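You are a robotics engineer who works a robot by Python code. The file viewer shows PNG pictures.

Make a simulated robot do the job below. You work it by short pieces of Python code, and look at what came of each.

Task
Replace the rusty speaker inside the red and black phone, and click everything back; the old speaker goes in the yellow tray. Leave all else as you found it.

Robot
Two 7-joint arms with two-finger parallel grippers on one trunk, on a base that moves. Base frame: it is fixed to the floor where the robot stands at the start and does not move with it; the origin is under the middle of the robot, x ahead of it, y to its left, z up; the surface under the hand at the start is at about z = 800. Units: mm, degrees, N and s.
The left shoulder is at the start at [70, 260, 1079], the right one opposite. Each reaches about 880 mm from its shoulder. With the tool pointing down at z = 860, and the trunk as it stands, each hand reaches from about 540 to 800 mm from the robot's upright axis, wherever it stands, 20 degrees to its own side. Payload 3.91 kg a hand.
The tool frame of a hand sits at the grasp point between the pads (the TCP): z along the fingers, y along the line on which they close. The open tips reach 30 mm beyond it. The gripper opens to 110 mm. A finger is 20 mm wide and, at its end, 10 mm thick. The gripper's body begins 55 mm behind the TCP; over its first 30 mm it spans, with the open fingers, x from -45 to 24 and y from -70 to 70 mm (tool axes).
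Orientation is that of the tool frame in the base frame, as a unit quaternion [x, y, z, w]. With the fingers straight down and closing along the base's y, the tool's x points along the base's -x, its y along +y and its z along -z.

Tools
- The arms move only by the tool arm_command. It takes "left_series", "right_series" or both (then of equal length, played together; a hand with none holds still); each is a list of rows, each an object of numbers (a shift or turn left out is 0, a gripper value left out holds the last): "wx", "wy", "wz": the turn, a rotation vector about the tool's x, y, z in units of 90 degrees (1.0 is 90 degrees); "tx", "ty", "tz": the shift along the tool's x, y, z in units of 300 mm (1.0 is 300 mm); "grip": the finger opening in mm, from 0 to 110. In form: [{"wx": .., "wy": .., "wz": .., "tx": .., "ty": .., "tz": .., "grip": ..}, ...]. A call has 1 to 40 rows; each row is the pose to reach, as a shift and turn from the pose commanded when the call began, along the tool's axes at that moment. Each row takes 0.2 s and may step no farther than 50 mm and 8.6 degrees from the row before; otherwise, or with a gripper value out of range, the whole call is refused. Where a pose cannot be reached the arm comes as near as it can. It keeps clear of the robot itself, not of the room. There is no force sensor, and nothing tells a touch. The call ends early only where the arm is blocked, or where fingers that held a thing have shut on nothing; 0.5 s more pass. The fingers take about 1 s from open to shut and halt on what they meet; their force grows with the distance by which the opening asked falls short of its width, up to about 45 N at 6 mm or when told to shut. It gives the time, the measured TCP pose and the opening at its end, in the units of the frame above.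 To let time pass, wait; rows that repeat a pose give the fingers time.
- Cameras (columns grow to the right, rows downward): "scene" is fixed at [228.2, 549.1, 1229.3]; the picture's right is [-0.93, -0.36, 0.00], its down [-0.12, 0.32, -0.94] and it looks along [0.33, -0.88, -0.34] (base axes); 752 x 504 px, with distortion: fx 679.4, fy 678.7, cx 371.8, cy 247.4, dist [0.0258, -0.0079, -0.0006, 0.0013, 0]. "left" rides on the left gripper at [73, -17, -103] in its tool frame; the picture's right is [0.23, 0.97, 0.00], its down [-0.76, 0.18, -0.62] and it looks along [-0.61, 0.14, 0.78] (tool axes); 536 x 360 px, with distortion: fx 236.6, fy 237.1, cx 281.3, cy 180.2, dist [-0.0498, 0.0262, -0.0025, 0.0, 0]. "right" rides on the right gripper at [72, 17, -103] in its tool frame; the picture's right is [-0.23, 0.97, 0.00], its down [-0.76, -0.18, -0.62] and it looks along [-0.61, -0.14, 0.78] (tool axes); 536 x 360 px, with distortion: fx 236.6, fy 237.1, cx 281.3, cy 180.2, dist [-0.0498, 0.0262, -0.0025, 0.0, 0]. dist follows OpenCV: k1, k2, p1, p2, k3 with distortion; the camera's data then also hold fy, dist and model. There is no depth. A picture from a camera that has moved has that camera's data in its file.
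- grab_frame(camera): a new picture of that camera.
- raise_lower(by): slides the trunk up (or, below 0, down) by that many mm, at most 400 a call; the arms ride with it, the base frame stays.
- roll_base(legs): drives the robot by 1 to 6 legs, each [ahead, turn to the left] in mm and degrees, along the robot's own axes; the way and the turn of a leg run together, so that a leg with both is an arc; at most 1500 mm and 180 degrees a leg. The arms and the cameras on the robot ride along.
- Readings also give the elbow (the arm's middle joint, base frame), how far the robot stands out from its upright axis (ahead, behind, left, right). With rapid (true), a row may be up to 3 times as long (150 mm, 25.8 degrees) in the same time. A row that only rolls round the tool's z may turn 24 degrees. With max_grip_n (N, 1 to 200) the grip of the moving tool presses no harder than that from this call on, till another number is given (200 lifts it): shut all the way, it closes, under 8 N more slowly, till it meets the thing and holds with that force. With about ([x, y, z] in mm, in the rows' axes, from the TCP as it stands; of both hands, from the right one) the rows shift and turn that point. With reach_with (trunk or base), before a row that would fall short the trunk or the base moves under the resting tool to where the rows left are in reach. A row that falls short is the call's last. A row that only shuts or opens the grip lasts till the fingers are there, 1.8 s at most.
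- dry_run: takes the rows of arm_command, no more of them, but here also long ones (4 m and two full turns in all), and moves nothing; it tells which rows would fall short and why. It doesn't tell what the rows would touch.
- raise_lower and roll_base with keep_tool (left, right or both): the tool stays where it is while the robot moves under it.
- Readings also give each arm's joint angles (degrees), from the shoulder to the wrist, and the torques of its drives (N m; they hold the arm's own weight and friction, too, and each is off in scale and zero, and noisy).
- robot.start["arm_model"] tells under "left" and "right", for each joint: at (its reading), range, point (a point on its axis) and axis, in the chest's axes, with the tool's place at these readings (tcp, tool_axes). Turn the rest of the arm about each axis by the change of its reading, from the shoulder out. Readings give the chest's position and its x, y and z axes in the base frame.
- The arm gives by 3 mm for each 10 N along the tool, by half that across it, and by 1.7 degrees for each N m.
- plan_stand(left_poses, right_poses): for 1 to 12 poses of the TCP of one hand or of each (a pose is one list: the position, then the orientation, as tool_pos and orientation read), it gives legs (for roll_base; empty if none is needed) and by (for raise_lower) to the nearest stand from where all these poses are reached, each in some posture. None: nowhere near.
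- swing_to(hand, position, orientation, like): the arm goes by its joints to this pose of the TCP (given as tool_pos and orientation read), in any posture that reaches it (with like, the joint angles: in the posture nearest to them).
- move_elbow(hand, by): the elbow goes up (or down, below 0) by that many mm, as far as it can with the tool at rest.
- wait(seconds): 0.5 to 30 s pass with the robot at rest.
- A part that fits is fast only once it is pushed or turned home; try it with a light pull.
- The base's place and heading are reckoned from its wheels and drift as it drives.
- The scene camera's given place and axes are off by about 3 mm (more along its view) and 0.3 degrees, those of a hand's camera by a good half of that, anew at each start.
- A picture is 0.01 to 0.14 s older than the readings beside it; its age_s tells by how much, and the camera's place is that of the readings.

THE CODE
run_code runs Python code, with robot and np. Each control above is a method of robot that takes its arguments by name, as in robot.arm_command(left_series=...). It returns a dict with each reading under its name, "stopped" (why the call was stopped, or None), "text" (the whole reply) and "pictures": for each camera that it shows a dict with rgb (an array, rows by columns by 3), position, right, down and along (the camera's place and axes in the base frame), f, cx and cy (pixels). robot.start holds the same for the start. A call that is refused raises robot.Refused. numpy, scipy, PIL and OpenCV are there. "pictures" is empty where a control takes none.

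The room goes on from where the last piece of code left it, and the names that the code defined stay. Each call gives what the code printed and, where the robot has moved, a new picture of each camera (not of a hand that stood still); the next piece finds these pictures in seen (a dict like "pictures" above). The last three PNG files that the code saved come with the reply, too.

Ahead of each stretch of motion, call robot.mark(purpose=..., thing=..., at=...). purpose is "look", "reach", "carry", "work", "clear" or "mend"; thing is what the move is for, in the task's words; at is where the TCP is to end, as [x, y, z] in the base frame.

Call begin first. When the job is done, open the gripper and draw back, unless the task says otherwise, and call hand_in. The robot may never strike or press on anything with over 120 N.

Request:
begin()

```text
The code runs in /workdir/runs/start0.
time_s: 0.0
left_tool_pos: [626.9, 82.5, 1066.9]
left_orientation: [0.0, 1.0, 0.0, -0.001]
left_finger_gap: 110.1
left_joint angles: [125.6, -14.5, -145.0, 40.2, -81.5, 69.5, 131.4]
left_joint torques: [23.58, 3.57, 1.59, -6.0, -0.3, -0.13, -0.11]
left_elbow: [380.4, 147.0, 1266.5]
right_tool_pos: [398.5, -347.0, 1020.9]
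right_orientation: [-0.001, 1.0, 0.001, -0.001]
right_finger_gap: 110.1
right_joint angles: [142.7, 50.4, -117.6, 126.5, -83.6, 34.3, 160.0]
right_joint torques: [13.31, -7.99, 7.7, -4.79, 0.16, -0.05, 0.18]
right_elbow: [241.1, -532.2, 1280.3]
trunk travel left (down, up): [-589.0, 351.0]
robot x, y, heading: [-0.1, 0.8, -0.2]
stands out: [682.0, 284.0, 329.0, 611.0]
chest position: [0.5, -0.0, 1079.2]
chest axes: [[1.0, 0.0, -0.0002], [0.0, 1.0, 0.0002], [0.0002, -0.0002, 1.0]]
at 0 s; pictures: scene, right, left
```

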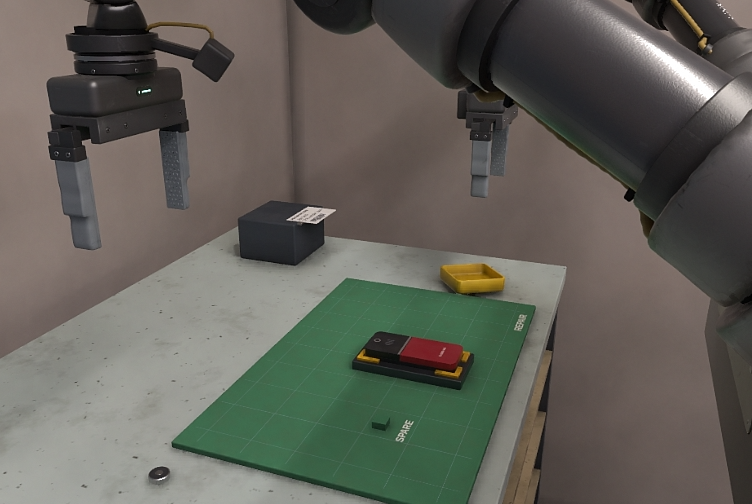

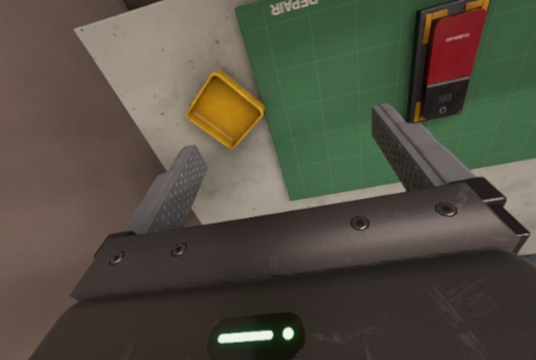

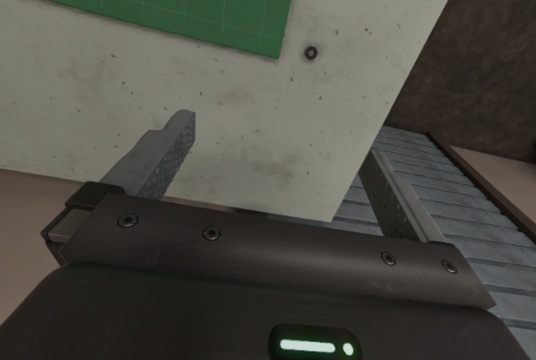

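```python
import cv2, json
from PIL import Image
print({k:(v if k not in('pictures',) else None) for k,v in robot.start.items()})
P=robot.start['pictures']
for k,p in P.items():
    print(k,{a:b for a,b in p.items() if a!='rgb'})
def crop(p,box,s,name):
    im=Image.fromarray(np.asarray(p['rgb']).astype(np.uint8)).crop(box)
    im=im.resize((im.width*s,im.height*s),Image.BICUBIC); im.save(name)
crop(P['scene'],(330,310,500,450),6,'a.png')
crop(P['right'],(390,0,510,130),7,'b.png')
crop(P['scene'],(220,185,350,275),7,'c.png')
```

```text
{'stopped': None, 'text': 'time_s: 0.0\nleft_tool_pos: [626.9, 82.5, 1066.9]\nleft_orientation: [0.0, 1.0, 0.0, -0.001]\nleft_finger_gap: 110.1\nleft_joint angles: [125.6, -14.5, -145.0, 40.2, -81.5, 69.5, 131.4]\nleft_joint torques: [23.58, 3.57, 1.59, -6.0, -0.3, -0.13, -0.11]\nleft_elbow: [380.4, 147.0, 1266.5]\nright_tool_pos: [398.5, -347.0, 1020.9]\nright_orientation: [-0.001, 1.0, 0.001, -0.001]\nright_finger_gap: 110.1\nright_joint angles: [142.7, 50.4, -117.6, 126.5, -83.6, 34.3, 160.0]\nright_joint torques: [13.31, -7.99, 7.7, -4.79, 0.16, -0.05, 0.18]\nright_elbow: [241.1, -532.2, 1280.3]\ntrunk travel left (down, up): [-589.0, 351.0]\nrobot x, y, heading: [-0.1, 0.8, -0.2]\nstands out: [682.0, 284.0, 329.0, 611.0]\nchest position: [0.5, -0.0, 1079.2]\nchest axes: [[1.0, 0.0, -0.0002], [0.0, 1.0, 0.0002], [0.0002, -0.0002, 1.0]]', 'time_s': 0.0, 'left_tool_pos': [626.9, 82.5, 1066.9], 'left_orientation': [0.0, 1.0, 0.0, -0.001], 'left_finger_gap': 110.1, 'left_joint angles': [125.6, -14.5, -145.0, 40.2, -81.5, 69.5, 131.4], 'left_joint torques': [23.58, 3.57, 1.59, -6.0, -0.3, -0.13, -0.11], 'left_elbow': [380.4, 147.0, 1266.5], 'right_tool_pos': [398.5, -347.0, 1020.9], 'right_orientation': [-0.001, 1.0, 0.001, -0.001], 'right_finger_gap':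 110.1, 'right_joint angles': [142.7, 50.4, -117.6, 126.5, -83.6, 34.3, 160.0], 'right_joint torques': [13.31, -7.99, 7.7, -4.79, 0.16, -0.05, 0.18], 'right_elbow': [241.1, -532.2, 1280.3], 'trunk travel left (down, up)': [-589.0, 351.0], 'robot x, y, heading': [-0.1, 0.8, -0.2], 'stands out': [682.0, 284.0, 329.0, 611.0], 'chest position': [0.5, -0.0, 1079.2], 'chest axes': [[1.0, 0.0, -0.0002], [0.0, 1.0, 0.0002], [0.0002, -0.0002, 1.0]], 'pictures': None, 'arm_model': {'left': {'at': [125.64, -14.54, -144.99, 40.18, -81.52, 69.52, 131.37], 'range': [[-66.0, 170.0], [-23.0, 147.0], [-147.0, 147.0], [2.0, 144.0], [-84.0, 84.0], [-115.0, 115.0], [-172.0, 172.0]], 'point': [[69.8, 188.0, 0.0], [69.8, 260.4, 0.0], [159.1, 231.9, 64.1], [378.6, 148.1, 190.3], [579.2, 28.6, 207.1], [627.2, 83.1, 180.0], [627.2, 83.1, 125.0]], 'axis': [[0.0, -1.0, 0.0002], [-0.5828, 0.0002, 0.8126], [-0.7866, 0.251, -0.5642], [0.5015, 0.7928, -0.3464], [-0.2322, -0.2624, -0.9366], [-0.7504, 0.661, 0.0008], [0.001, -0.0002, 1.0]], 'slides': [False, False, False, False, False, False, False], 'tcp': [627.0, 83.2, -10.0], 'tool_axes': [[-1.0, 0.0, 0.001], [0.0, 1.0, 0.0002], [-0.001, 0.0002, -1.0]]}, 'right': {'at': [142.69, 50.36, -117.65, 126.49, -83.65, 34.3, 160.0], 'range': [[-66.0, 170.0], [-23.0, 147.0], [-147.0, 147.0], [2.0, 144.0], [-84.0, 84.0], [-115.0, 115.0], [-172.0, 172.0]], 'point': [[69.8, -187.6, 0.1], [69.8, -259.9, 0.1], [113.7, -347.3, 57.8], [240.4, -533.8, 200.3], [357.1, -330.8, 196.5], [398.1, -345.8, 132.4], [398.1, -345.8, 77.4]], 'axis': [[0.0, -1.0, 0.0002], [0.7954, -0.0001, -0.606], [0.3867, -0.7699, 0.5076], [-0.4881, 0.2962, 0.821], [0.7762, -0.2828, 0.5635], [0.3427, 0.9395, -0.0005], [-0.0002, -0.0004, -1.0]], 'slides': [False, False, False, False, False, False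, False], 'tcp': [398.1, -345.9, -57.6], 'tool_axes': [[-1.0, 0.0006, 0.0002], [0.0006, 1.0, -0.0004], [-0.0002, -0.0004, -1.0]]}}}
scene {'position': array([ 228.2,  549.1, 1229.3]), 'right': array([-0.9347, -0.3554,  0.    ]), 'down': array([-0.1217,  0.3202, -0.9395]), 'along': array([ 0.3339, -0.8782, -0.3426]), 'f': 679.4, 'cx': 371.8, 'cy': 247.4, 'fy': 678.7, 'dist': array([ 0.0258, -0.0079, -0.0006,  0.0013,  0.    ]), 'model': 'radial', 'age_s': 0.126}
right {'position': array([ 324.9, -330.4, 1125.9]), 'right': array([2.264e-01, 9.740e-01, 9.000e-04]), 'down': array([ 0.7614, -0.1775,  0.6236]), 'along': array([ 0.6076, -0.1405, -0.7818]), 'f': 236.6, 'cx': 281.3, 'cy': 180.2, 'fy': 237.1, 'dist': array([-0.0498,  0.0262, -0.0025,  0.    ,  0.    ]), 'model': 'radial', 'age_s': 0.109}
left {'position': array([ 553.9,   66.2, 1171.3]), 'right': array([-0.2271,  0.9738,  0.001 ]), 'down': array([0.7625, 0.1771, 0.6223]), 'along': array([ 0.6058,  0.1421, -0.7828]), 'f': 236.6, 'cx': 281.3, 'cy': 180.2, 'fy': 237.1, 'dist': array([-0.0498,  0.0262, -0.0025,  0.    ,  0.    ]), 'model': 'radial', 'age_s': 0.115}
at 0 s; pictures: a.png, b.png, c.png
```

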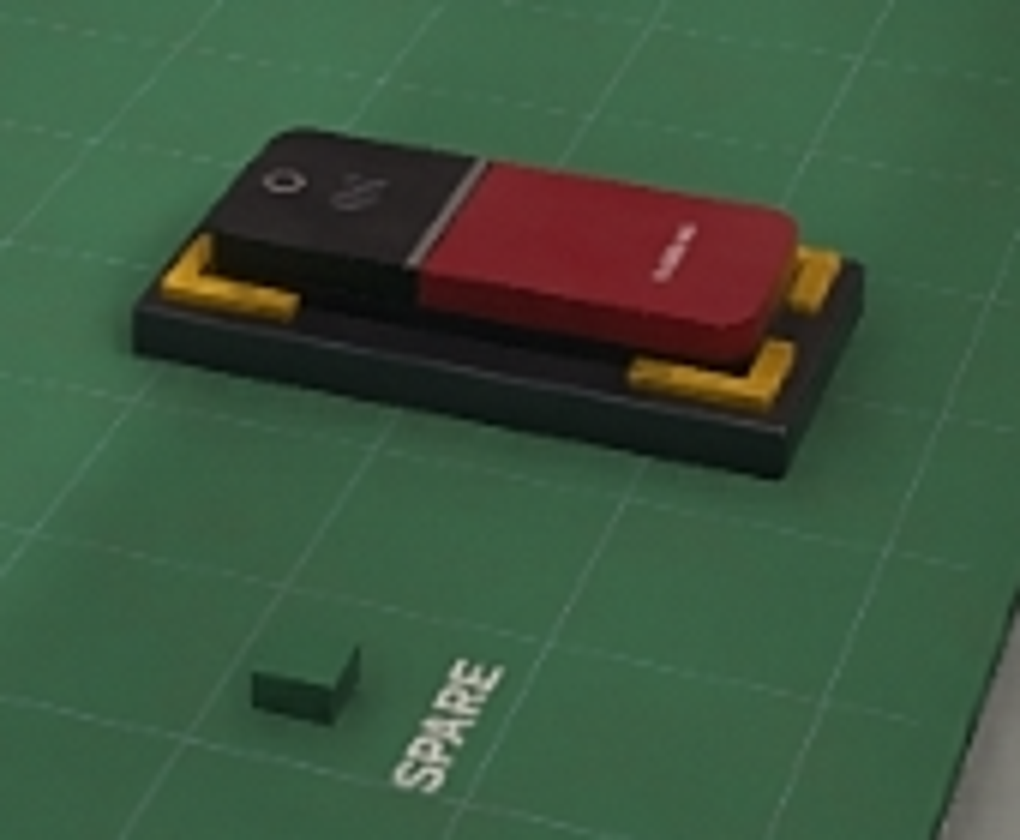

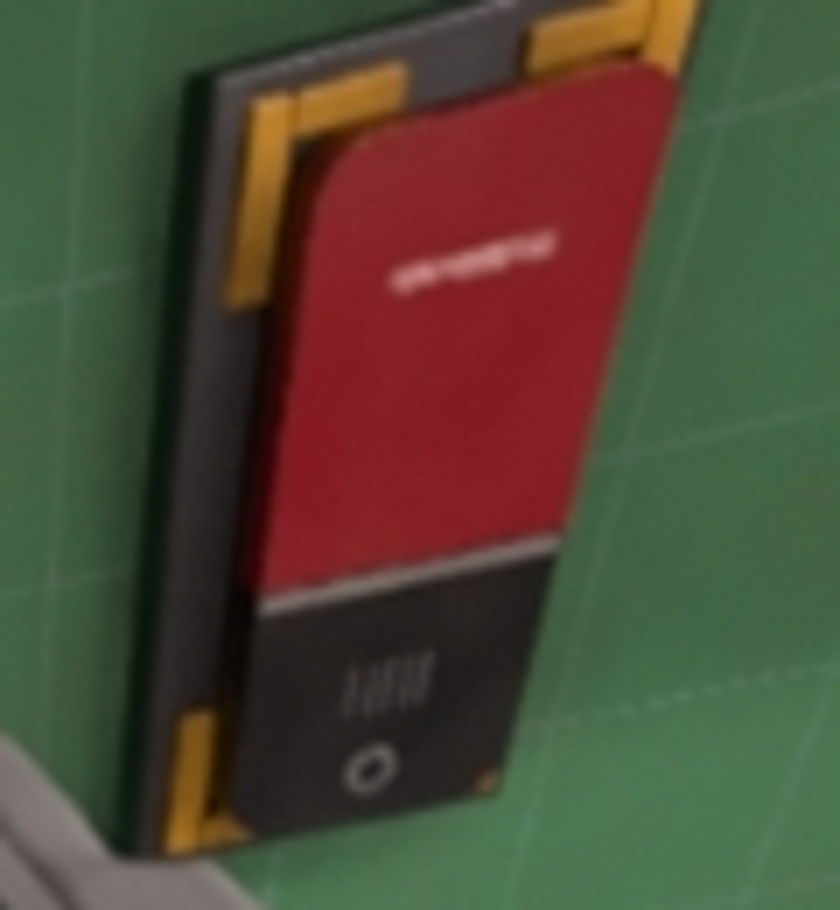

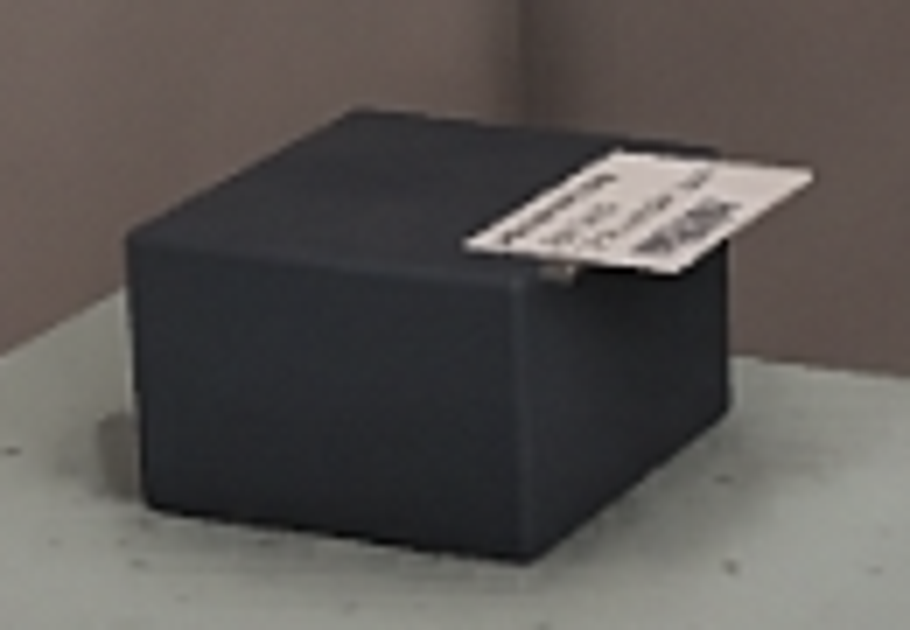

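```python
from scipy.spatial.transform import Rotation as Rot
def Kmat(p): return np.array([[p['f'],0,p['cx']],[0,p.get('fy',p['f']),p['cy']],[0,0,1.]])
def Rcam(p):
    M=np.stack([p['right'],p['down'],p['along']],1).astype(float)
    u,s,vt=np.linalg.svd(M); return u@vt
def ray(p,uv):
    n=cv2.undistortPointsIter(np.array([[uv]],float),Kmat(p),np.array(p['dist'],float),None,None,(3,50,1e-9))[0,0]
    d=Rcam(p)@np.array([n[0],n[1],1.]); return np.array(p['position'],float),d/np.linalg.norm(d)
def onz(p,uv,z):
    o,d=ray(p,uv); return o+d*(z-o[2])/d[2]
def proj(p,X):
    X=np.atleast_2d(np.array(X,float)); c=(X-p['position'])@Rcam(p)
    return cv2.projectPoints(c,np.zeros(3),np.zeros(3),Kmat(p),np.array(p['dist'],float))[0][:,0]
def tri(obs):
    A=np.zeros((3,3));b=np.zeros(3);rs=[]
    for p,uv in obs:
        o,d=ray(p,uv);M=np.eye(3)-np.outer(d,d);A+=M;b+=M@o;rs.append((o,M))
    X=np.linalg.solve(A,b); return X,[float(np.linalg.norm(M@(X-o))) for o,M in rs]
def avg(cam,n=8):
    fs=[robot.grab_frame(camera=cam)['pictures'][cam] for _ in range(n)]
    p=dict(fs[-1]); p['rgb']=np.mean([f['rgb'].astype(float) for f in fs],0); return p
def crop(p,box,s,name,gain=1.0,gamma=1.0):
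    a=np.clip(np.asarray(p['rgb'],float)*gain/255,0,1)**gamma*255
    im=Image.fromarray(a.astype(np.uint8)).crop(box)
    im=im.resize((int(im.width*s),int(im.height*s)),Image.LANCZOS); im.save(name); return im
np.set_printoptions(precision=1,suppress=True)
S0=avg('scene');R0=avg('right');L0=avg('left')
print(robot.grab_frame(camera='scene')['text'])
crop(S0,(340,320,490,400),8,'a.png',1.3,0.7)
crop(S0,(135,455,185,495),16,'b.png')
crop(L0,(290,35,330,70),20,'c.png')
```

```text
taken
at 0 s; pictures: a.png, b.png, c.png
```

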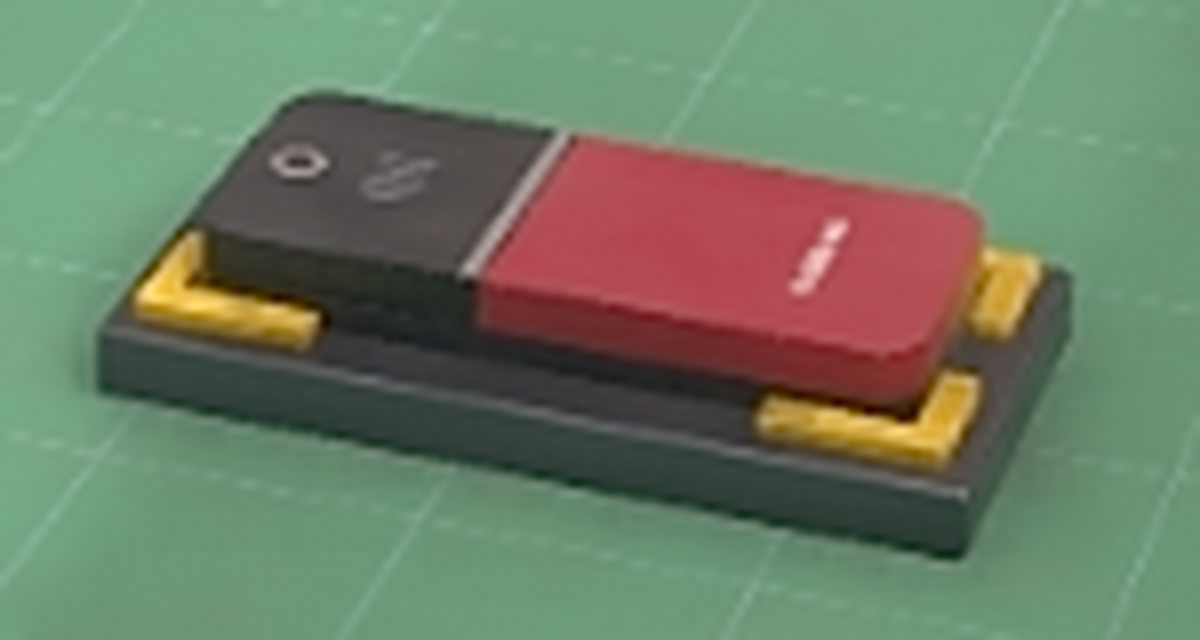

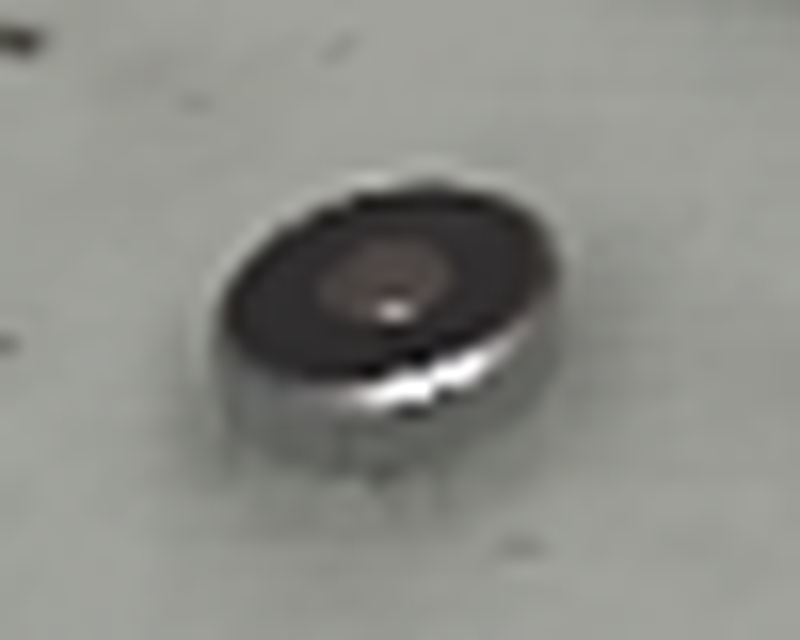

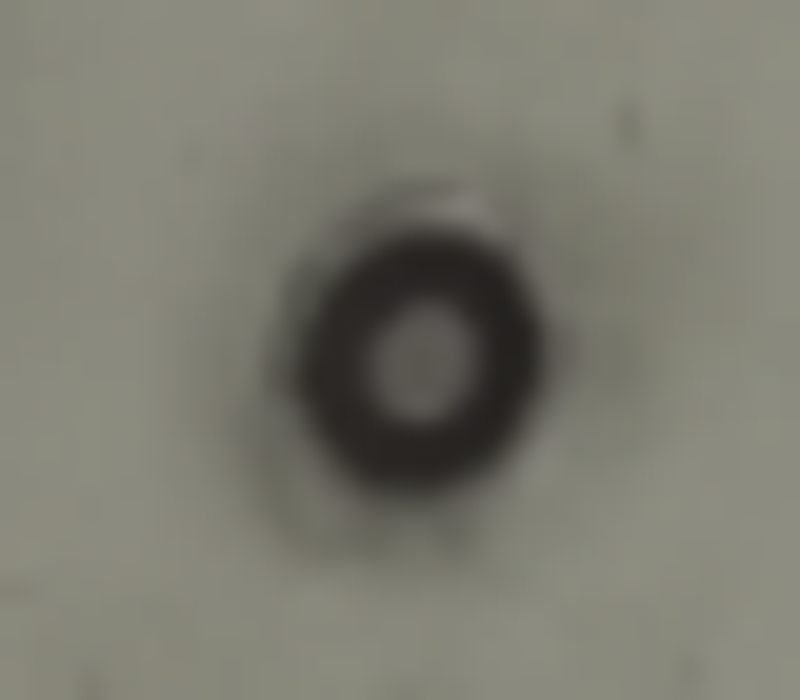

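```python
def C(box,s,xy): return (box[0]+xy[0]/s-0.5, box[1]+xy[1]/s-0.5)
bs=(340,320);
print('spk',tri([(S0,C((135,455),16,(388,283))),(L0,C((290,35),20,(422,362)))]))
print('lens',tri([(S0,C(bs,8,(298,161))),(R0,C((390,0),7,(371,768)))]))
print('logo',tri([(S0,C(bs,8,(820,257))),(R0,C((390,0),7,(473,261)))]))
print('strip L',tri([(S0,C(bs,8,(468,273))),(R0,C((390,0),7,(560,542)))]))
print('strip R',tri([(S0,C(bs,8,(565,133))),(R0,C((390,0),7,(260,607)))]))
print('base near L',tri([(S0,C(bs,8,(1072,275))),(R0,C((390,0),7,(215,75)))]))
print('mat corner FL',tri([(S0,(172,443)),(L0,(279,58))]))
print('mat corner FR',tri([(S0,(347,278)),(R0,(289,200))]))
print('tray',tri([(S0,(472,272)),(R0,(226,109))]))
for n,uv in dict(blk=(381,421),box1=(295,265),box2=(240,257),box3=(324,243),tabl=(566,266),tab2=(541,400),matNR=(535,306)).items(): print(n,onz(S0,uv,800))
crop(R0,(170,50,290,170),7,'a.png')
crop(S0,(275,198,345,233),16,'b.png')
crop(R0,(390,0,510,130),7,'c.png',1.3,0.7)
```

```text
spk (array([607.3, 120.9, 806.8]), [0.24599426128610577, 0.24599426128608282])
lens (array([ 487.1, -152.7,  834.4]), [1.6551117226085754, 1.6551117226087158])
logo (array([ 404.2, -152.9,  834.3]), [1.4179813035127853, 1.417981303512892])
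strip L (array([ 451.6, -128.8,  834.5]), [1.3167895060862655, 1.316789506086297])
strip R (array([ 451.8, -177.3,  834. ]), [1.5105609126357633, 1.5105609126357071])
base near L (array([ 373.1, -188.1,  819.3]), [1.6073026613002677, 1.607302661300143])
mat corner FL (array([623.4,  79.4, 807.2]), [0.3087839366591779, 0.30878393665930165])
mat corner FR (array([ 625. , -384.8,  805.6]), [1.6251403762832364, 1.6251403762833878])
tray (array([ 428.5, -427.4,  828.1]), [3.6603067259654627, 3.6603067259654236])
blk [442.1 -41.3 800. ]
box1 [ 738.8 -421.6  800. ]
box2 [ 847.6 -421.6  800. ]
box3 [ 739.1 -542.1  800. ]
tabl [ 303.1 -582.3  800. ]
tab2 [ 286.2 -145.1  800. ]
matNR [ 329.  -399.3  800. ]
at 0 s; pictures: a.png, b.png, c.png
```

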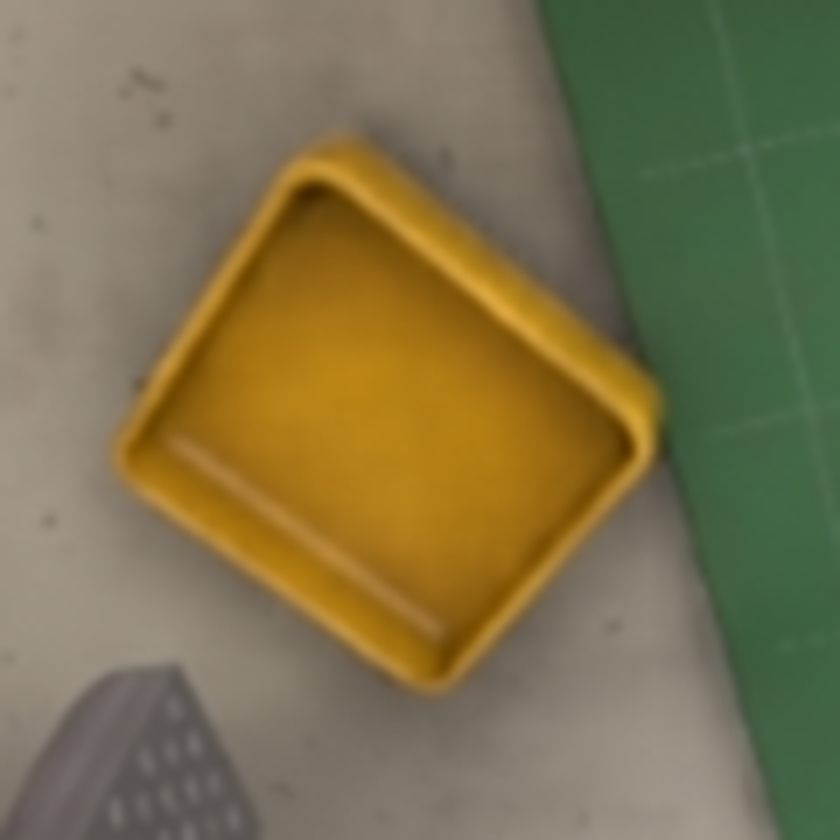

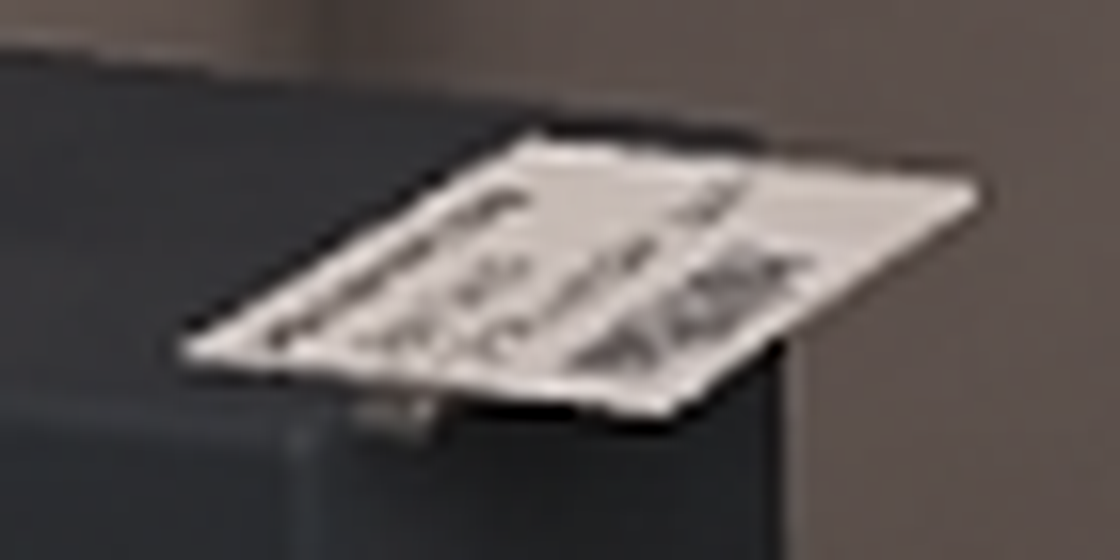

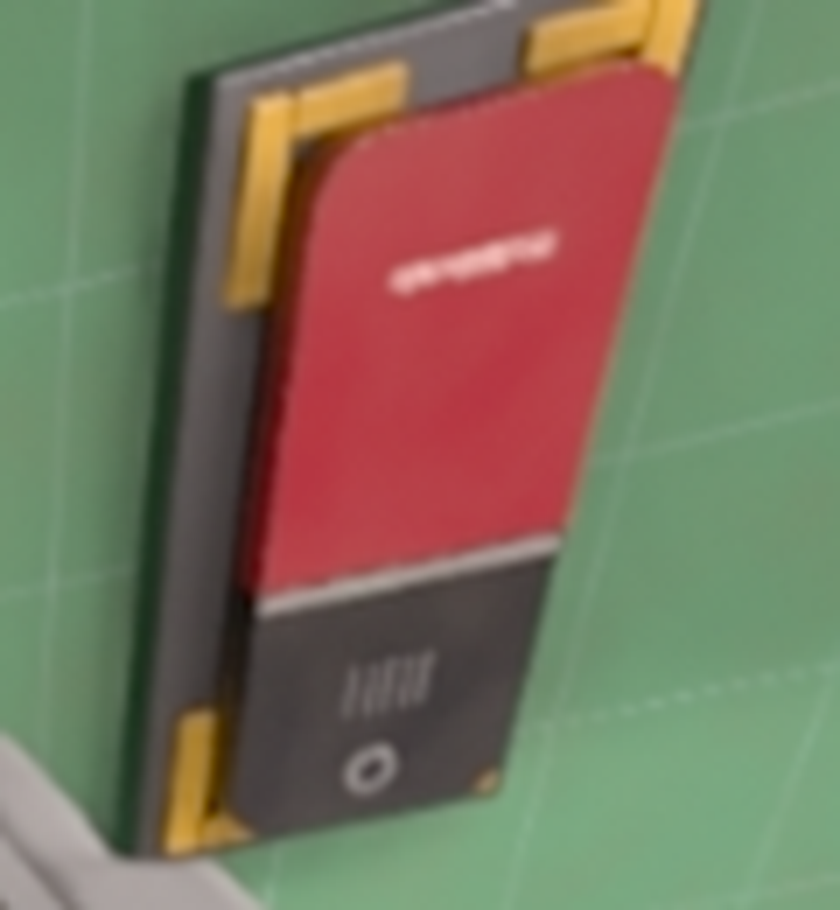

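```python
from scipy.optimize import least_squares
AM=robot.start['arm_model']
def fk(side,q,chest=np.array([0,0,1079.2]),pts=False):
    m=AM[side];R=np.eye(3);t=np.zeros(3);PP=[]
    for i in range(7):
        a=np.array(m['axis'][i]);a=a/np.linalg.norm(a);p=np.array(m['point'][i])
        PP.append(R@p+t+chest)
        Ri=Rot.from_rotvec(a*np.radians(q[i]-m['at'][i])).as_matrix()
        t=t+R@(p-Ri@p);R=R@Ri
    X=R@np.array(m['tcp'])+t+chest; Rt=R@np.array(m['tool_axes']).T
    return (X,Rt,PP) if pts else (X,Rt)
RD=np.diag([-1.,1,-1])
def Rz(d): return Rot.from_euler('z',d,degrees=True).as_matrix()
def ik(side,X,Rt,chest,q0=None):
    m=AM[side];rg=np.array(m['range']);q0=np.array(m['at'] if q0 is None else q0,float)
    q0=np.clip(q0,rg[:,0]+.5,rg[:,1]-.5)
    def f(q):
        x,r=fk(side,q,chest); mar=np.minimum(q-rg[:,0],rg[:,1]-q)
        return np.r_[x-X,Rot.from_matrix(r@Rt.T).as_rotvec()*300,0.03*np.maximum(0,20-mar)]
    s=least_squares(f,q0,bounds=(rg[:,0],rg[:,1]),max_nfev=60)
    return s.x,np.linalg.norm(s.fun[:6]),np.minimum(s.x-rg[:,0],rg[:,1]-s.x).min()
q=[0,1,0,0]
rp=[[415,-153,857],[475,-153,857],[400,-153,920],[420,-260,835],[430,-435,850]]
lp=[[607,121,832],[470,-153,855],[470,-153,900]]
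print(robot.plan_stand(right_poses=[p+q for p in rp])['text'])
print(robot.plan_stand(right_poses=[p+q for p in rp],left_poses=[p+q for p in lp])['text'])
for bx,dz in [(0,0),(0,100),(0,200),(-100,0),(-100,100),(-150,50)]:
    ch=np.array([bx,0,1079.2+dz])
    print(bx,dz,[tuple(np.round(ik('right',np.array(p),RD,ch)[1:],0).tolist()) for p in rp+[lp[0]]],[tuple(np.round(ik('left',np.array(p),RD,ch)[1:],0).tolist()) for p in lp])
```

```text
legs: []
by: -200.0
legs: [[0.0, -90.0], [75.0, 0.0], [0.0, 90.0]]
by: -100.0
0 0 [(58.0, 0.0), (19.0, 0.0), (68.0, 0.0), (13.0, 0.0), (0.0, 11.0), (34.0, 0.0)] [(0.0, 15.0), (16.0, 0.0), (18.0, 0.0)]
0 100 [(41.0, 0.0), (5.0, 0.0), (63.0, 0.0), (0.0, 0.0), (0.0, 19.0), (41.0, 0.0)] [(0.0, 19.0), (10.0, 0.0), (11.0, 0.0)]
0 200 [(8.0, 0.0), (0.0, 5.0), (39.0, 0.0), (0.0, 12.0), (0.0, 26.0), (56.0, 0.0)] [(0.0, 23.0), (16.0, 0.0), (13.0, 0.0)]
-100 0 [(0.0, 0.0), (0.0, 10.0), (3.0, 0.0), (0.0, 11.0), (0.0, 15.0), (81.0, 0.0)] [(6.0, 0.0), (38.0, 0.0), (39.0, 0.0)]
-100 100 [(0.0, 3.0), (0.0, 14.0), (0.0, 0.0), (0.0, 16.0), (0.0, 20.0), (89.0, 0.0)] [(11.0, 0.0), (42.0, 0.0), (39.0, 0.0)]
-150 50 [(0.0, 10.0), (0.0, 20.0), (0.0, 6.0), (0.0, 20.0), (0.0, 18.0), (112.0, 0.0)] [(44.0, 0.0), (61.0, 0.0), (59.0, 0.0)]
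at 0 s; pictures: scene
```

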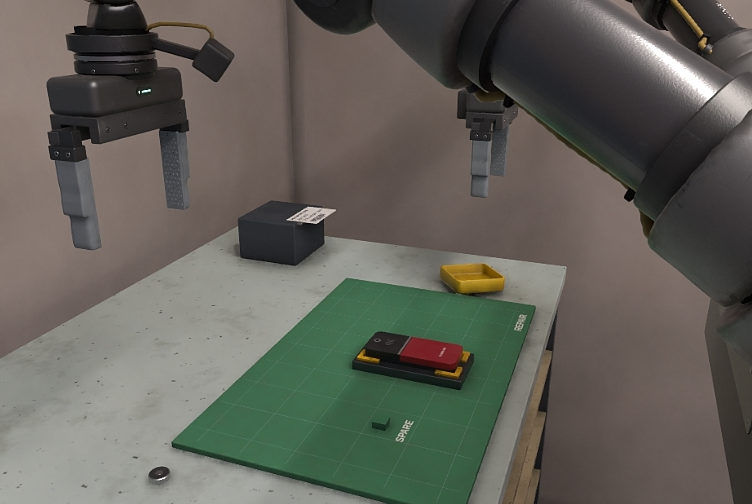

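```python
def ikb(side,X,Rt,bx,hd,dz,q0=None):
    Rb=Rz(hd); return ik(side,Rb.T@(np.array(X,float)-[bx,0,0]),Rb.T@Rt,np.array([0,0,1079.2+dz]),q0)
def sc(r): return round(r[2]) if r[1]<0.5 else -round(r[1])
for bx in (0,-60,-120):
  for hd in (0,-10,10):
    for dz in (-200,-100,150,250,320):
        print(bx,hd,dz,[sc(ikb('right',p,RD,bx,hd,dz)) for p in rp+[lp[0]]],[sc(ikb('left',p,RD,bx,hd,dz)) for p in lp])
```

```text
0 0 -200 [-33, 0, -18, 0, 1, -45] [15, -19, -26]
0 0 -100 [-55, -16, -53, -15, 6, -36] [14, -17, -15]
0 0 150 [-26, 0, -53, 5, 21, -47] [20, -13, -10]
0 0 250 [2, 12, -21, 18, 27, -67] [20, -20, -17]
0 0 320 [15, 20, 0, 24, 25, -66] [1, -18, -18]
0 -10 -200 [-6, 6, 0, 6, 10, -95] [13, -16, -1]
0 -10 -100 [-27, 1, -26, 1, 14, -88] [7, -38, -30]
0 -10 150 [-2, 8, -27, 11, 22, -96] [16, -12, -26]
0 -10 250 [9, 18, 0, 20, 22, -100] [24, 7, 2]
0 -10 320 [20, 20, 8, 20, 23, -115] [29, 4, 7]
0 10 -200 [-55, -19, -38, -14, -56, 0] [6, -65, -69]
0 10 -100 [-79, -40, -76, -30, -29, 6] [11, -63, -63]
0 10 150 [-45, -13, -73, 1, 20, 1] [8, -65, -64]
0 10 250 [-4, 6, -39, 17, 25, -18] [-9, -68, -67]
0 10 320 [11, 16, -7, 24, 30, -43] [-35, -66, -67]
-60 0 -200 [0, 9, 2, 9, 4, -72] [-6, -38, -46]
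-60 0 -100 [-16, 4, -15, 5, 9, -63] [12, -27, -31]
-60 0 150 [0, 10, -17, 14, 22, -76] [14, -30, -27]
-60 0 250 [12, 20, 1, 20, 27, -97] [-15, -33, -35]
-60 0 320 [20, 21, 11, 20, 27, -118] [-40, -41, -34]
-60 -10 -200 [6, 17, 10, 15, 9, -124] [8, 2, -2]
-60 -10 -100 [1, 12, 1, 11, 14, -118] [16, 0, 0]
-60 -10 150 [8, 18, 0, 20, 21, -123] [20, 7, 2]
-60 -10 250 [18, 20, 9, 20, 20, -132] [25, 0, 5]
-60 -10 320 [20, 18, 17, 20, 20, -150] [-5, -18, -5]
-60 10 -200 [-19, 3, -5, 5, -35, -33] [-32, -84, -90]
-60 10 -100 [-40, -2, -38, 0, 0, -17] [-15, -78, -80]
-60 10 150 [-13, 4, -39, 10, 21, -28] [-26, -82, -80]
-60 10 250 [6, 16, -9, 20, 25, -53] [-51, -88, -86]
-60 10 320 [16, 20, 5, 29, 20, -78] [-77, -91, -88]
-120 0 -200 [9, 14, 13, 15, 4, -101] [-46, -61, -68]
-120 0 -100 [4, 15, 4, 14, 10, -92] [-27, -50, -54]
-120 0 150 [10, 20, 3, 20, 20, -107] [-34, -55, -51]
-120 0 250 [20, 21, 11, 20, 30, -130] [-58, -53, -51]
-120 0 320 [21, 20, 19, 20, 30, -153] [-83, -68, -57]
-120 -10 -200 [17, 8, 17, 17, 5, -155] [-19, -12, -21]
-120 -10 -100 [12, 17, 12, 20, 13, -149] [2, 0, -4]
-120 -10 150 [18, 17, 11, 20, 23, -163] [3, -3, 0]
-120 -10 250 [20, 10, 18, 20, 21, -168] [-22, -22, -12]
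-120 -10 320 [18, -10, 20, 20, 20, -187] [-47, -41, -28]
-120 10 -200 [3, 13, 7, 11, -16, -69] [-73, -109, -115]
-120 10 -100 [-2, 8, -1, 10, 1, -54] [-58, -101, -104]
-120 10 150 [4, 14, -3, 18, 22, -66] [-70, -106, -103]
-120 10 250 [16, 20, 5, 26, 20, -91] [-95, -111, -110]
-120 10 320 [20, 22, 14, 30, 20, -116] [-120, -120, -113]
at 0 s; pictures: none, as the robot has not moved
```

```python
lp2=lp+[[420,-153,860],[607,121,900]]
for bx in (-30,-60,-90):
  for hd in (-15,-20,-25):
    for dz in (150,220,280):
        print(bx,hd,dz,[sc(ikb('right',p,RD,bx,hd,dz)) for p in rp],[sc(ikb('left',p,RD,bx,hd,dz)) for p in lp2])
for p in rp: print(ikb('right',p,RD,-60,-17,220)[0])
for p in lp2: print(ikb('left',p,RD,-60,-17,220)[0])
```

```text
-30 -15 150 [6, 16, 0, 19, 20] [18, -9, -23, -43, 13]
-30 -15 220 [14, 20, 4, 20, 20] [22, 5, 0, -13, 18]
-30 -15 280 [20, 17, 11, 20, 20] [28, 13, 7, 5, 20]
-30 -20 150 [11, 14, 3, 20, 20] [16, -26, -40, -59, 11]
-30 -20 220 [17, 12, 8, 20, 20] [20, 0, -16, -28, 16]
-30 -20 280 [17, 10, 15, 20, 20] [26, 8, 2, 1, 20]
-30 -25 150 [13, 6, 8, 23, 20] [14, -42, -57, -75, 9]
-30 -25 220 [12, 4, 13, 20, 20] [20, -11, -32, -43, 14]
-30 -25 280 [11, 2, 13, 20, 20] [20, 6, -4, -8, 19]
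-60 -15 150 [12, 18, 4, 20, 20] [20, 0, -3, -24, 18]
-60 -15 220 [18, 16, 10, 20, 20] [24, 9, 4, 0, 20]
-60 -15 280 [20, 12, 16, 20, 20] [29, 9, 11, 9, 23]
-60 -20 150 [16, 10, 9, 21, 20] [20, -7, -20, -41, 16]
-60 -20 220 [16, 7, 14, 20, 20] [24, 5, 0, -11, 20]
-60 -20 280 [14, 1, 17, 20, 20] [30, 13, 8, 6, 23]
-60 -25 150 [10, 1, 13, 21, 20] [19, -23, -37, -56, 14]
-60 -25 220 [9, -8, 12, 19, 20] [20, 0, -13, -26, 19]
-60 -25 280 [7, -22, 11, 16, 20] [20, 9, 2, 1, 20]
-90 -15 150 [16, 13, 10, 20, 21] [20, 7, 3, -5, 20]
-90 -15 220 [20, 10, 15, 20, 20] [26, 10, 9, 6, 20]
-90 -15 280 [17, 3, 20, 20, 20] [13, 2, 9, 13, 25]
-90 -20 150 [14, 4, 14, 23, 21] [20, 1, 0, -21, 20]
-90 -20 220 [12, -3, 15, 20, 20] [26, 10, 4, 0, 20]
-90 -20 280 [10, -17, 14, 19, 20] [28, 16, 11, 9, 25]
-90 -25 150 [6, -17, 9, 17, 20] [20, -3, -17, -37, 18]
-90 -25 220 [4, -28, 8, 15, 20] [21, 6, 0, -8, 20]
-90 -25 280 [2, -42, 7, 8, -2] [30, 13, 8, 7, 20]
[  80.7   -3.4 -114.6   74.7  -64.4   -2.8  152.5]
[  79.3  -10.4 -115.    52.1  -65.3    5.3  139.1]
[  88.1   -0.8 -112.    86.7  -67.9   -0.7  160.8]
[  84.3    5.7 -127.    76.8  -52.1    2.5  146.8]
[  85.4   21.2 -127.    67.9  -52.1    9.5  124.3]
[  77.9   25.1 -113.3   58.6  -59.9    4.7  144.1]
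[ 72.   -5.2 -95.   51.9 -76.2 -12.  163.4]
[ 78.2  -3.7 -97.8  59.9 -78.   -6.7 170.7]
[ 67.1  -3.3 -86.2  63.8 -84.  -22.6 172. ]
[  86.4   28.3 -114.8   68.8  -64.     6.3  149.7]
at 0 s; pictures: none, as the robot has not moved
```

```python
print([sc(ikb('right',p,RD,-60,-12,250)) for p in rp+[[398,-347,1021],[400,-165,920]]],[sc(ikb('left',p,RD,-60,-12,250)) for p in lp2+[[627,82,1067]]])
robot.mark(purpose='reach',thing='red and black phone',at=[398,-347,1021])
r=robot.raise_lower(by=250,keep_tool='both');print(r['text'])
r=robot.roll_base(legs=[[-60,-12]],keep_tool='both');print(r['text'])
last=r
```

```text
[19, 19, 10, 20, 20, 20, 11] [27, 6, 9, 7, 21, 19]
time_s: 4.3
left_tool_pos: [627.2, 82.5, 1066.7]
left_orientation: [0.0, 1.0, 0.0, -0.001]
left_finger_gap: 110.1
left_joint angles: [101.4, -0.1, -118.4, 60.3, -70.4, 23.8, 151.7]
left_joint torques: [26.04, 0.36, 6.48, -2.57, -0.36, -0.06, -0.12]
left_elbow: [444.0, 230.1, 1389.6]
right_tool_pos: [397.3, -347.1, 1019.8]
right_orientation: [-0.001, 1.0, 0.001, -0.002]
right_finger_gap: 110.1
right_joint angles: [107.8, 51.6, -127.3, 128.1, -65.0, -5.1, 161.8]
right_joint torques: [16.56, -2.25, 7.75, -0.49, 0.08, 0.09, 0.18]
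right_elbow: [317.8, -539.1, 1387.8]
trunk travel left (down, up): [-839.0, 101.0]
robot x, y, heading: [-0.1, 0.8, -0.2]
stands out: [680.0, 284.0, 327.0, 620.0]
chest position: [1.0, 0.2, 1327.0]
chest axes: [[1.0, 0.0, -0.0002], [0.0, 1.0, 0.0001], [0.0002, -0.0001, 1.0]]
time_s: 7.1
left_tool_pos: [629.8, 82.7, 1068.1]
left_orientation: [0.001, 1.0, 0.0, 0.001]
left_finger_gap: 110.1
left_joint angles: [100.9, 13.0, -119.5, 58.8, -71.8, 22.9, 148.7]
left_joint torques: [26.43, -1.46, 5.56, -3.29, -0.3, -0.09, -0.14]
left_elbow: [439.6, 227.7, 1383.9]
right_tool_pos: [399.7, -346.4, 1022.1]
right_orientation: [0.002, 1.0, 0.001, 0.0]
right_finger_gap: 110.1
right_joint angles: [103.2, 30.0, -122.3, 102.3, -62.8, 5.9, 148.8]
right_joint torques: [21.37, -1.17, 8.35, -2.61, 0.26, -0.03, 0.15]
right_elbow: [249.4, -496.4, 1391.0]
trunk travel left (down, up): [-839.0, 101.0]
robot x, y, heading: [-56.9, 9.3, -11.9]
stands out: [710.0, 284.0, 403.0, 506.0]
chest position: [-57.3, 5.8, 1330.5]
chest axes: [[0.9781, -0.2082, -0.0001], [0.2082, 0.9781, 0.0003], [0.0, -0.0003, 1.0]]
at 7 s; pictures: scene
```

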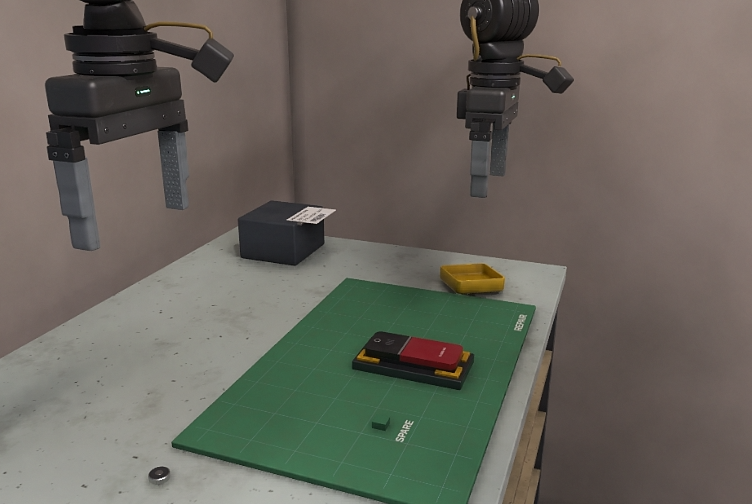

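```python
R1=avg('right',6);L1=avg('left',6)
CMD={s:[np.array(last[s+'_tool_pos'],float),Rot.from_quat(last[s+'_orientation']).as_matrix()] for s in('left','right')}
GR={'left':110.,'right':110.}
def mkpath(side,wps,Rt=None,step=35,n=None,blend=25,grip=None):
    p0,R0_=CMD[side]; Rt=R0_ if Rt is None else Rt
    pts=[p0]+[np.array(w,float) for w in wps]
    dense=[pts[0]]
    for i in range(1,len(pts)-1):
        a,b,c=pts[i-1],pts[i],pts[i+1]
        la,lc=np.linalg.norm(a-b),np.linalg.norm(c-b)
        s=b+(a-b)/la*min(blend,la/2);e=b+(c-b)/lc*min(blend,lc/2)
        for t in np.linspace(0,1,12): dense.append((1-t)**2*s+2*t*(1-t)*b+t*t*e)
    dense.append(pts[-1]);dense=np.array(dense)
    L=np.r_[0,np.cumsum(np.linalg.norm(np.diff(dense,axis=0),axis=1))]
    rv=Rot.from_matrix(R0_.T@Rt).as_rotvec()
    if n is None: n=int(max(1,np.ceil(L[-1]*1.3/step),np.ceil(np.degrees(np.linalg.norm(rv))*1.3/8)))
    rows=[]
    for k in range(1,n+1):
        u=k/n; s=0.45*u+0.55*(3*u*u-2*u**3)
        p=np.array([np.interp(s*L[-1],L,dense[:,j]) for j in range(3)]) if L[-1]>1e-9 else p0
        t=R0_.T@(p-p0)/300;w=rv*s/(np.pi/2)
        row=dict(tx=t[0],ty=t[1],tz=t[2],wx=w[0],wy=w[1],wz=w[2]);row={a:float(b) for a,b in row.items()}
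        if grip is not None: row['grip']=float(grip)
        rows.append(row)
    return rows,[pts[-1],Rt]
def show(r,side):
    Rm=Rot.from_quat(r[side+'_orientation']).as_matrix()
    print(side,'t',r['time_s'],'pos',r[side+'_tool_pos'],'cmd',CMD[side][0],'roterr',np.round(np.degrees(Rot.from_matrix(Rm@CMD[side][1].T).as_rotvec()),2).tolist(),'gap',r[side+'_finger_gap'],'stopped',r['stopped'])
    print('   q',r[side+'_joint angles'],'tau',r[side+'_joint torques'])
def move(side,wps,Rt=None,step=35,n=None,blend=25,grip=None,**kw):
    global last
    rows,new=mkpath(side,wps,Rt,step,n,blend,grip)
    r=robot.arm_command(**{side+'_series':rows},**kw);CMD[side]=new;last=r
    show(r,side)
    if r['stopped']: print(r['text'])
    return r
def grip(side,g,**kw):
    global last
    r=robot.arm_command(**{side+'_series':[{'grip':float(g)}]},**kw);last=r;show(r,side);return r
robot.mark(purpose='reach',thing='red back cover of the phone',at=[420,-153,905])
r=move('right',[[420,-153,905]],RD,grip=72,step=40)
print(r['text'])
R2=avg('right',8)
crop(R2,(140,20,380,240),4.5,'a.png',1.2,0.75)
```

```text
right t 9.1 pos [420.3, -153.5, 903.9] cmd [ 420. -153.  905.] roterr [-0.11, 0.0, -0.46] gap 72.1 stopped None
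   q [84.0, 3.8, -115.7, 83.5, -63.5, -3.1, 158.7] tau [22.28, 0.37, 8.25, -1.14, 0.33, -0.16, 0.25]
time_s: 9.1
left_tool_pos: [630.0, 82.9, 1067.9]
left_orientation: [0.0, 1.0, 0.0, 0.001]
left_finger_gap: 110.1
left_joint angles: [100.8, 13.0, -119.6, 58.7, -71.7, 22.8, 148.7]
left_joint torques: [26.06, -2.0, 5.77, -3.18, -0.21, -0.17, -0.14]
left_elbow: [439.6, 227.7, 1383.9]
right_tool_pos: [420.3, -153.5, 903.9]
right_orientation: [0.004, 1.0, -0.001, 0.0]
right_finger_gap: 72.1
right_joint angles: [84.0, 3.8, -115.7, 83.5, -63.5, -3.1, 158.7]
right_joint torques: [22.28, 0.37, 8.25, -1.14, 0.33, -0.16, 0.25]
right_elbow: [325.6, -335.1, 1276.2]
right joints allow a turn about the tool's z of: [20.0, -340.0]
trunk travel left (down, up): [-839.0, 101.0]
robot x, y, heading: [-56.9, 9.3, -11.9]
stands out: [710.0, 284.0, 403.0, 332.0]
chest position: [-57.0, 5.9, 1331.0]
chest axes: [[0.9781, -0.208, -0.0002], [0.208, 0.9781, 0.0001], [0.0002, -0.0002, 1.0]]
at 9 s; pictures: scene, right, a.png
```

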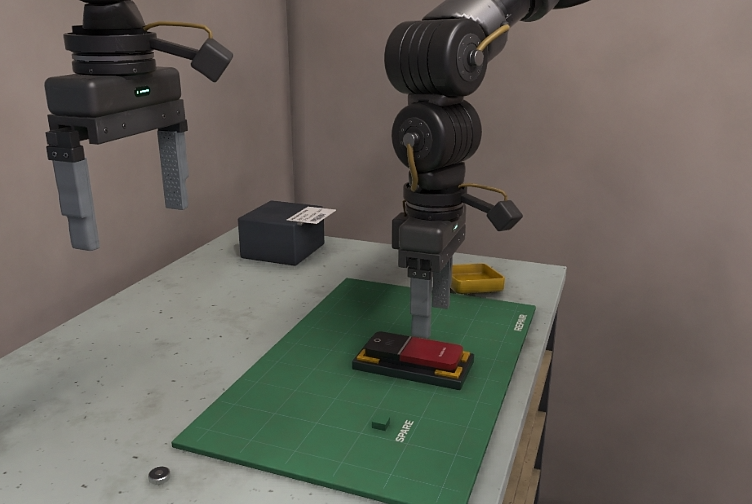

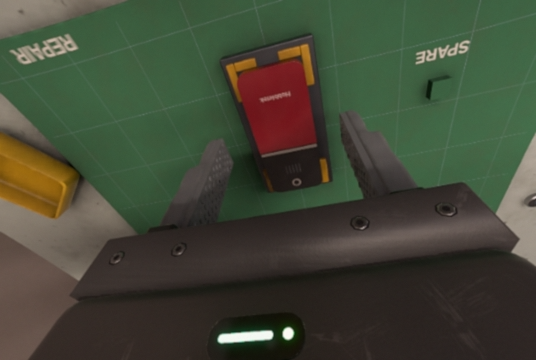

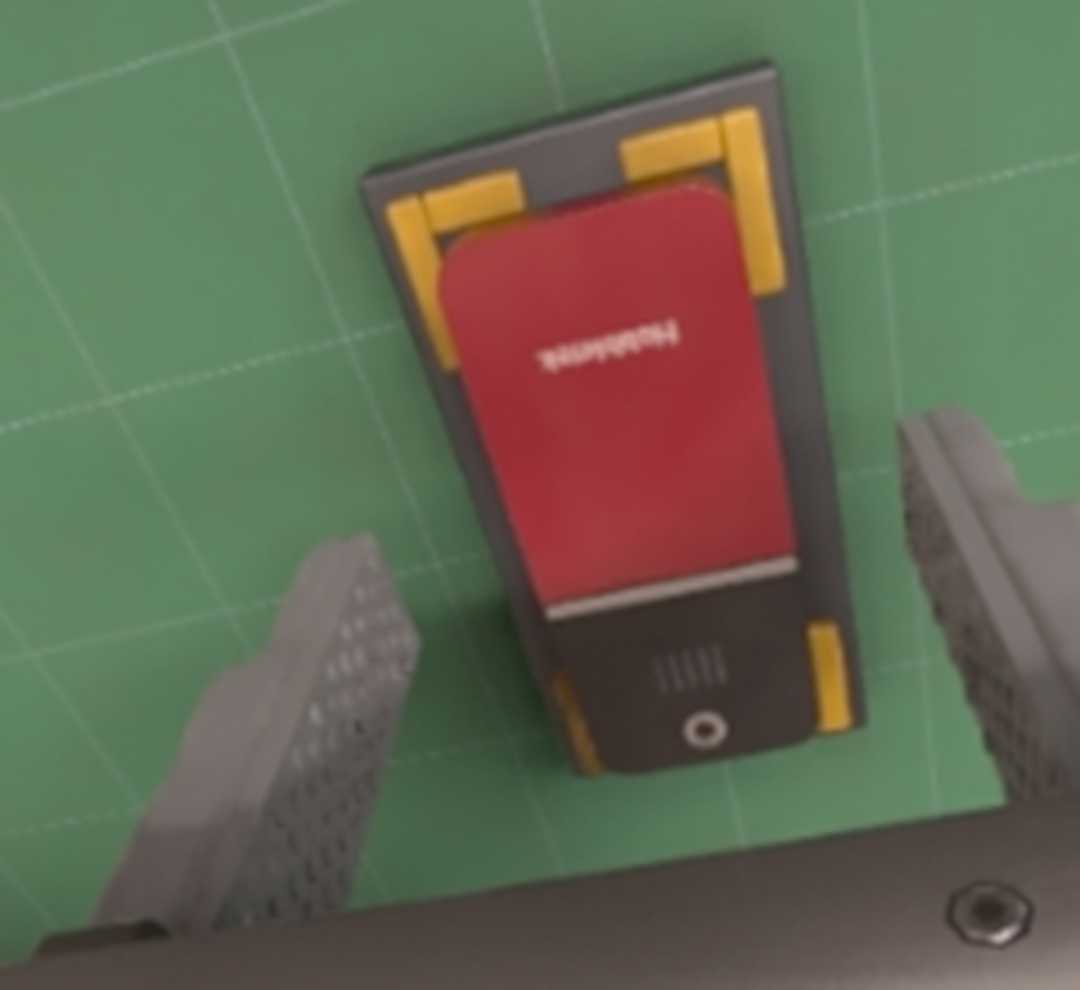

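```python
from PIL import ImageDraw
def warp(p,Pts):
    H,W=Pts.shape[:2]
    c=(Pts.reshape(-1,3)-p['position'])@Rcam(p);x=c[:,0]/c[:,2];y=c[:,1]/c[:,2]
    k1,k2,p1,p2,k3=p['dist'];r2=x*x+y*y;f=1+k1*r2+k2*r2*r2
    u=(x*f+2*p1*x*y+p2*(r2+2*x*x))*p['f']+p['cx'];v=(y*f+p1*(r2+2*y*y)+2*p2*x*y)*p['fy']+p['cy']
    return cv2.remap(np.asarray(p['rgb'],np.float32),u.reshape(H,W).astype(np.float32),v.reshape(H,W).astype(np.float32),cv2.INTER_CUBIC)
def ortho(p,z,xr,yr,s,name=None,gain=1.2,gamma=.75,tick=10):
    xs=xr[1]-(np.arange(int((xr[1]-xr[0])*s))+.5)/s; ys=yr[1]-(np.arange(int((yr[1]-yr[0])*s))+.5)/s
    X,Y=np.meshgrid(xs,ys,indexing='ij');a=warp(p,np.stack([X,Y,X*0+z],-1))
    im=Image.fromarray((np.clip(a*gain/255,0,1)**gamma*255).astype(np.uint8));d=ImageDraw.Draw(im)
    gx=np.arange(np.ceil(xr[0]/tick)*tick,xr[1],tick);gy=np.arange(np.ceil(yr[0]/tick)*tick,yr[1],tick)
    for x in gx:
        d.text((0,(xr[1]-x)*s-5),str(int(x)),fill=(255,255,0))
        for y in gy:
            u,v=(yr[1]-y)*s,(xr[1]-x)*s;d.line([u-2,v,u+2,v],fill=(0,255,255));d.line([u,v-2,u,v+2],fill=(0,255,255))
    for y in gy: d.text(((yr[1]-y)*s-10,0),str(int(y)),fill=(255,255,0))
    if name: im.save(name)
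    return im
def side_by(ims,name):
    W=sum(i.width for i in ims);H=max(i.height for i in ims);o=Image.new('RGB',(W,H));x=0
    for i in ims:o.paste(i,(x,0));x+=i.width
    o.save(name)
S2=avg('scene',8)
side_by([ortho(p,834,(360,520),(-200,-105),5.5) for p in (R1,R2,S0)],'a.png')
side_by([ortho(p,805,(320,640),(-400,90),1.6,tick=50) for p in (R1,R2)],'b.png')
crop(S2,(340,260,490,400),7,'c.png',1.3,.7)
```

```text
at 9 s; pictures: a.png, b.png, c.png
```

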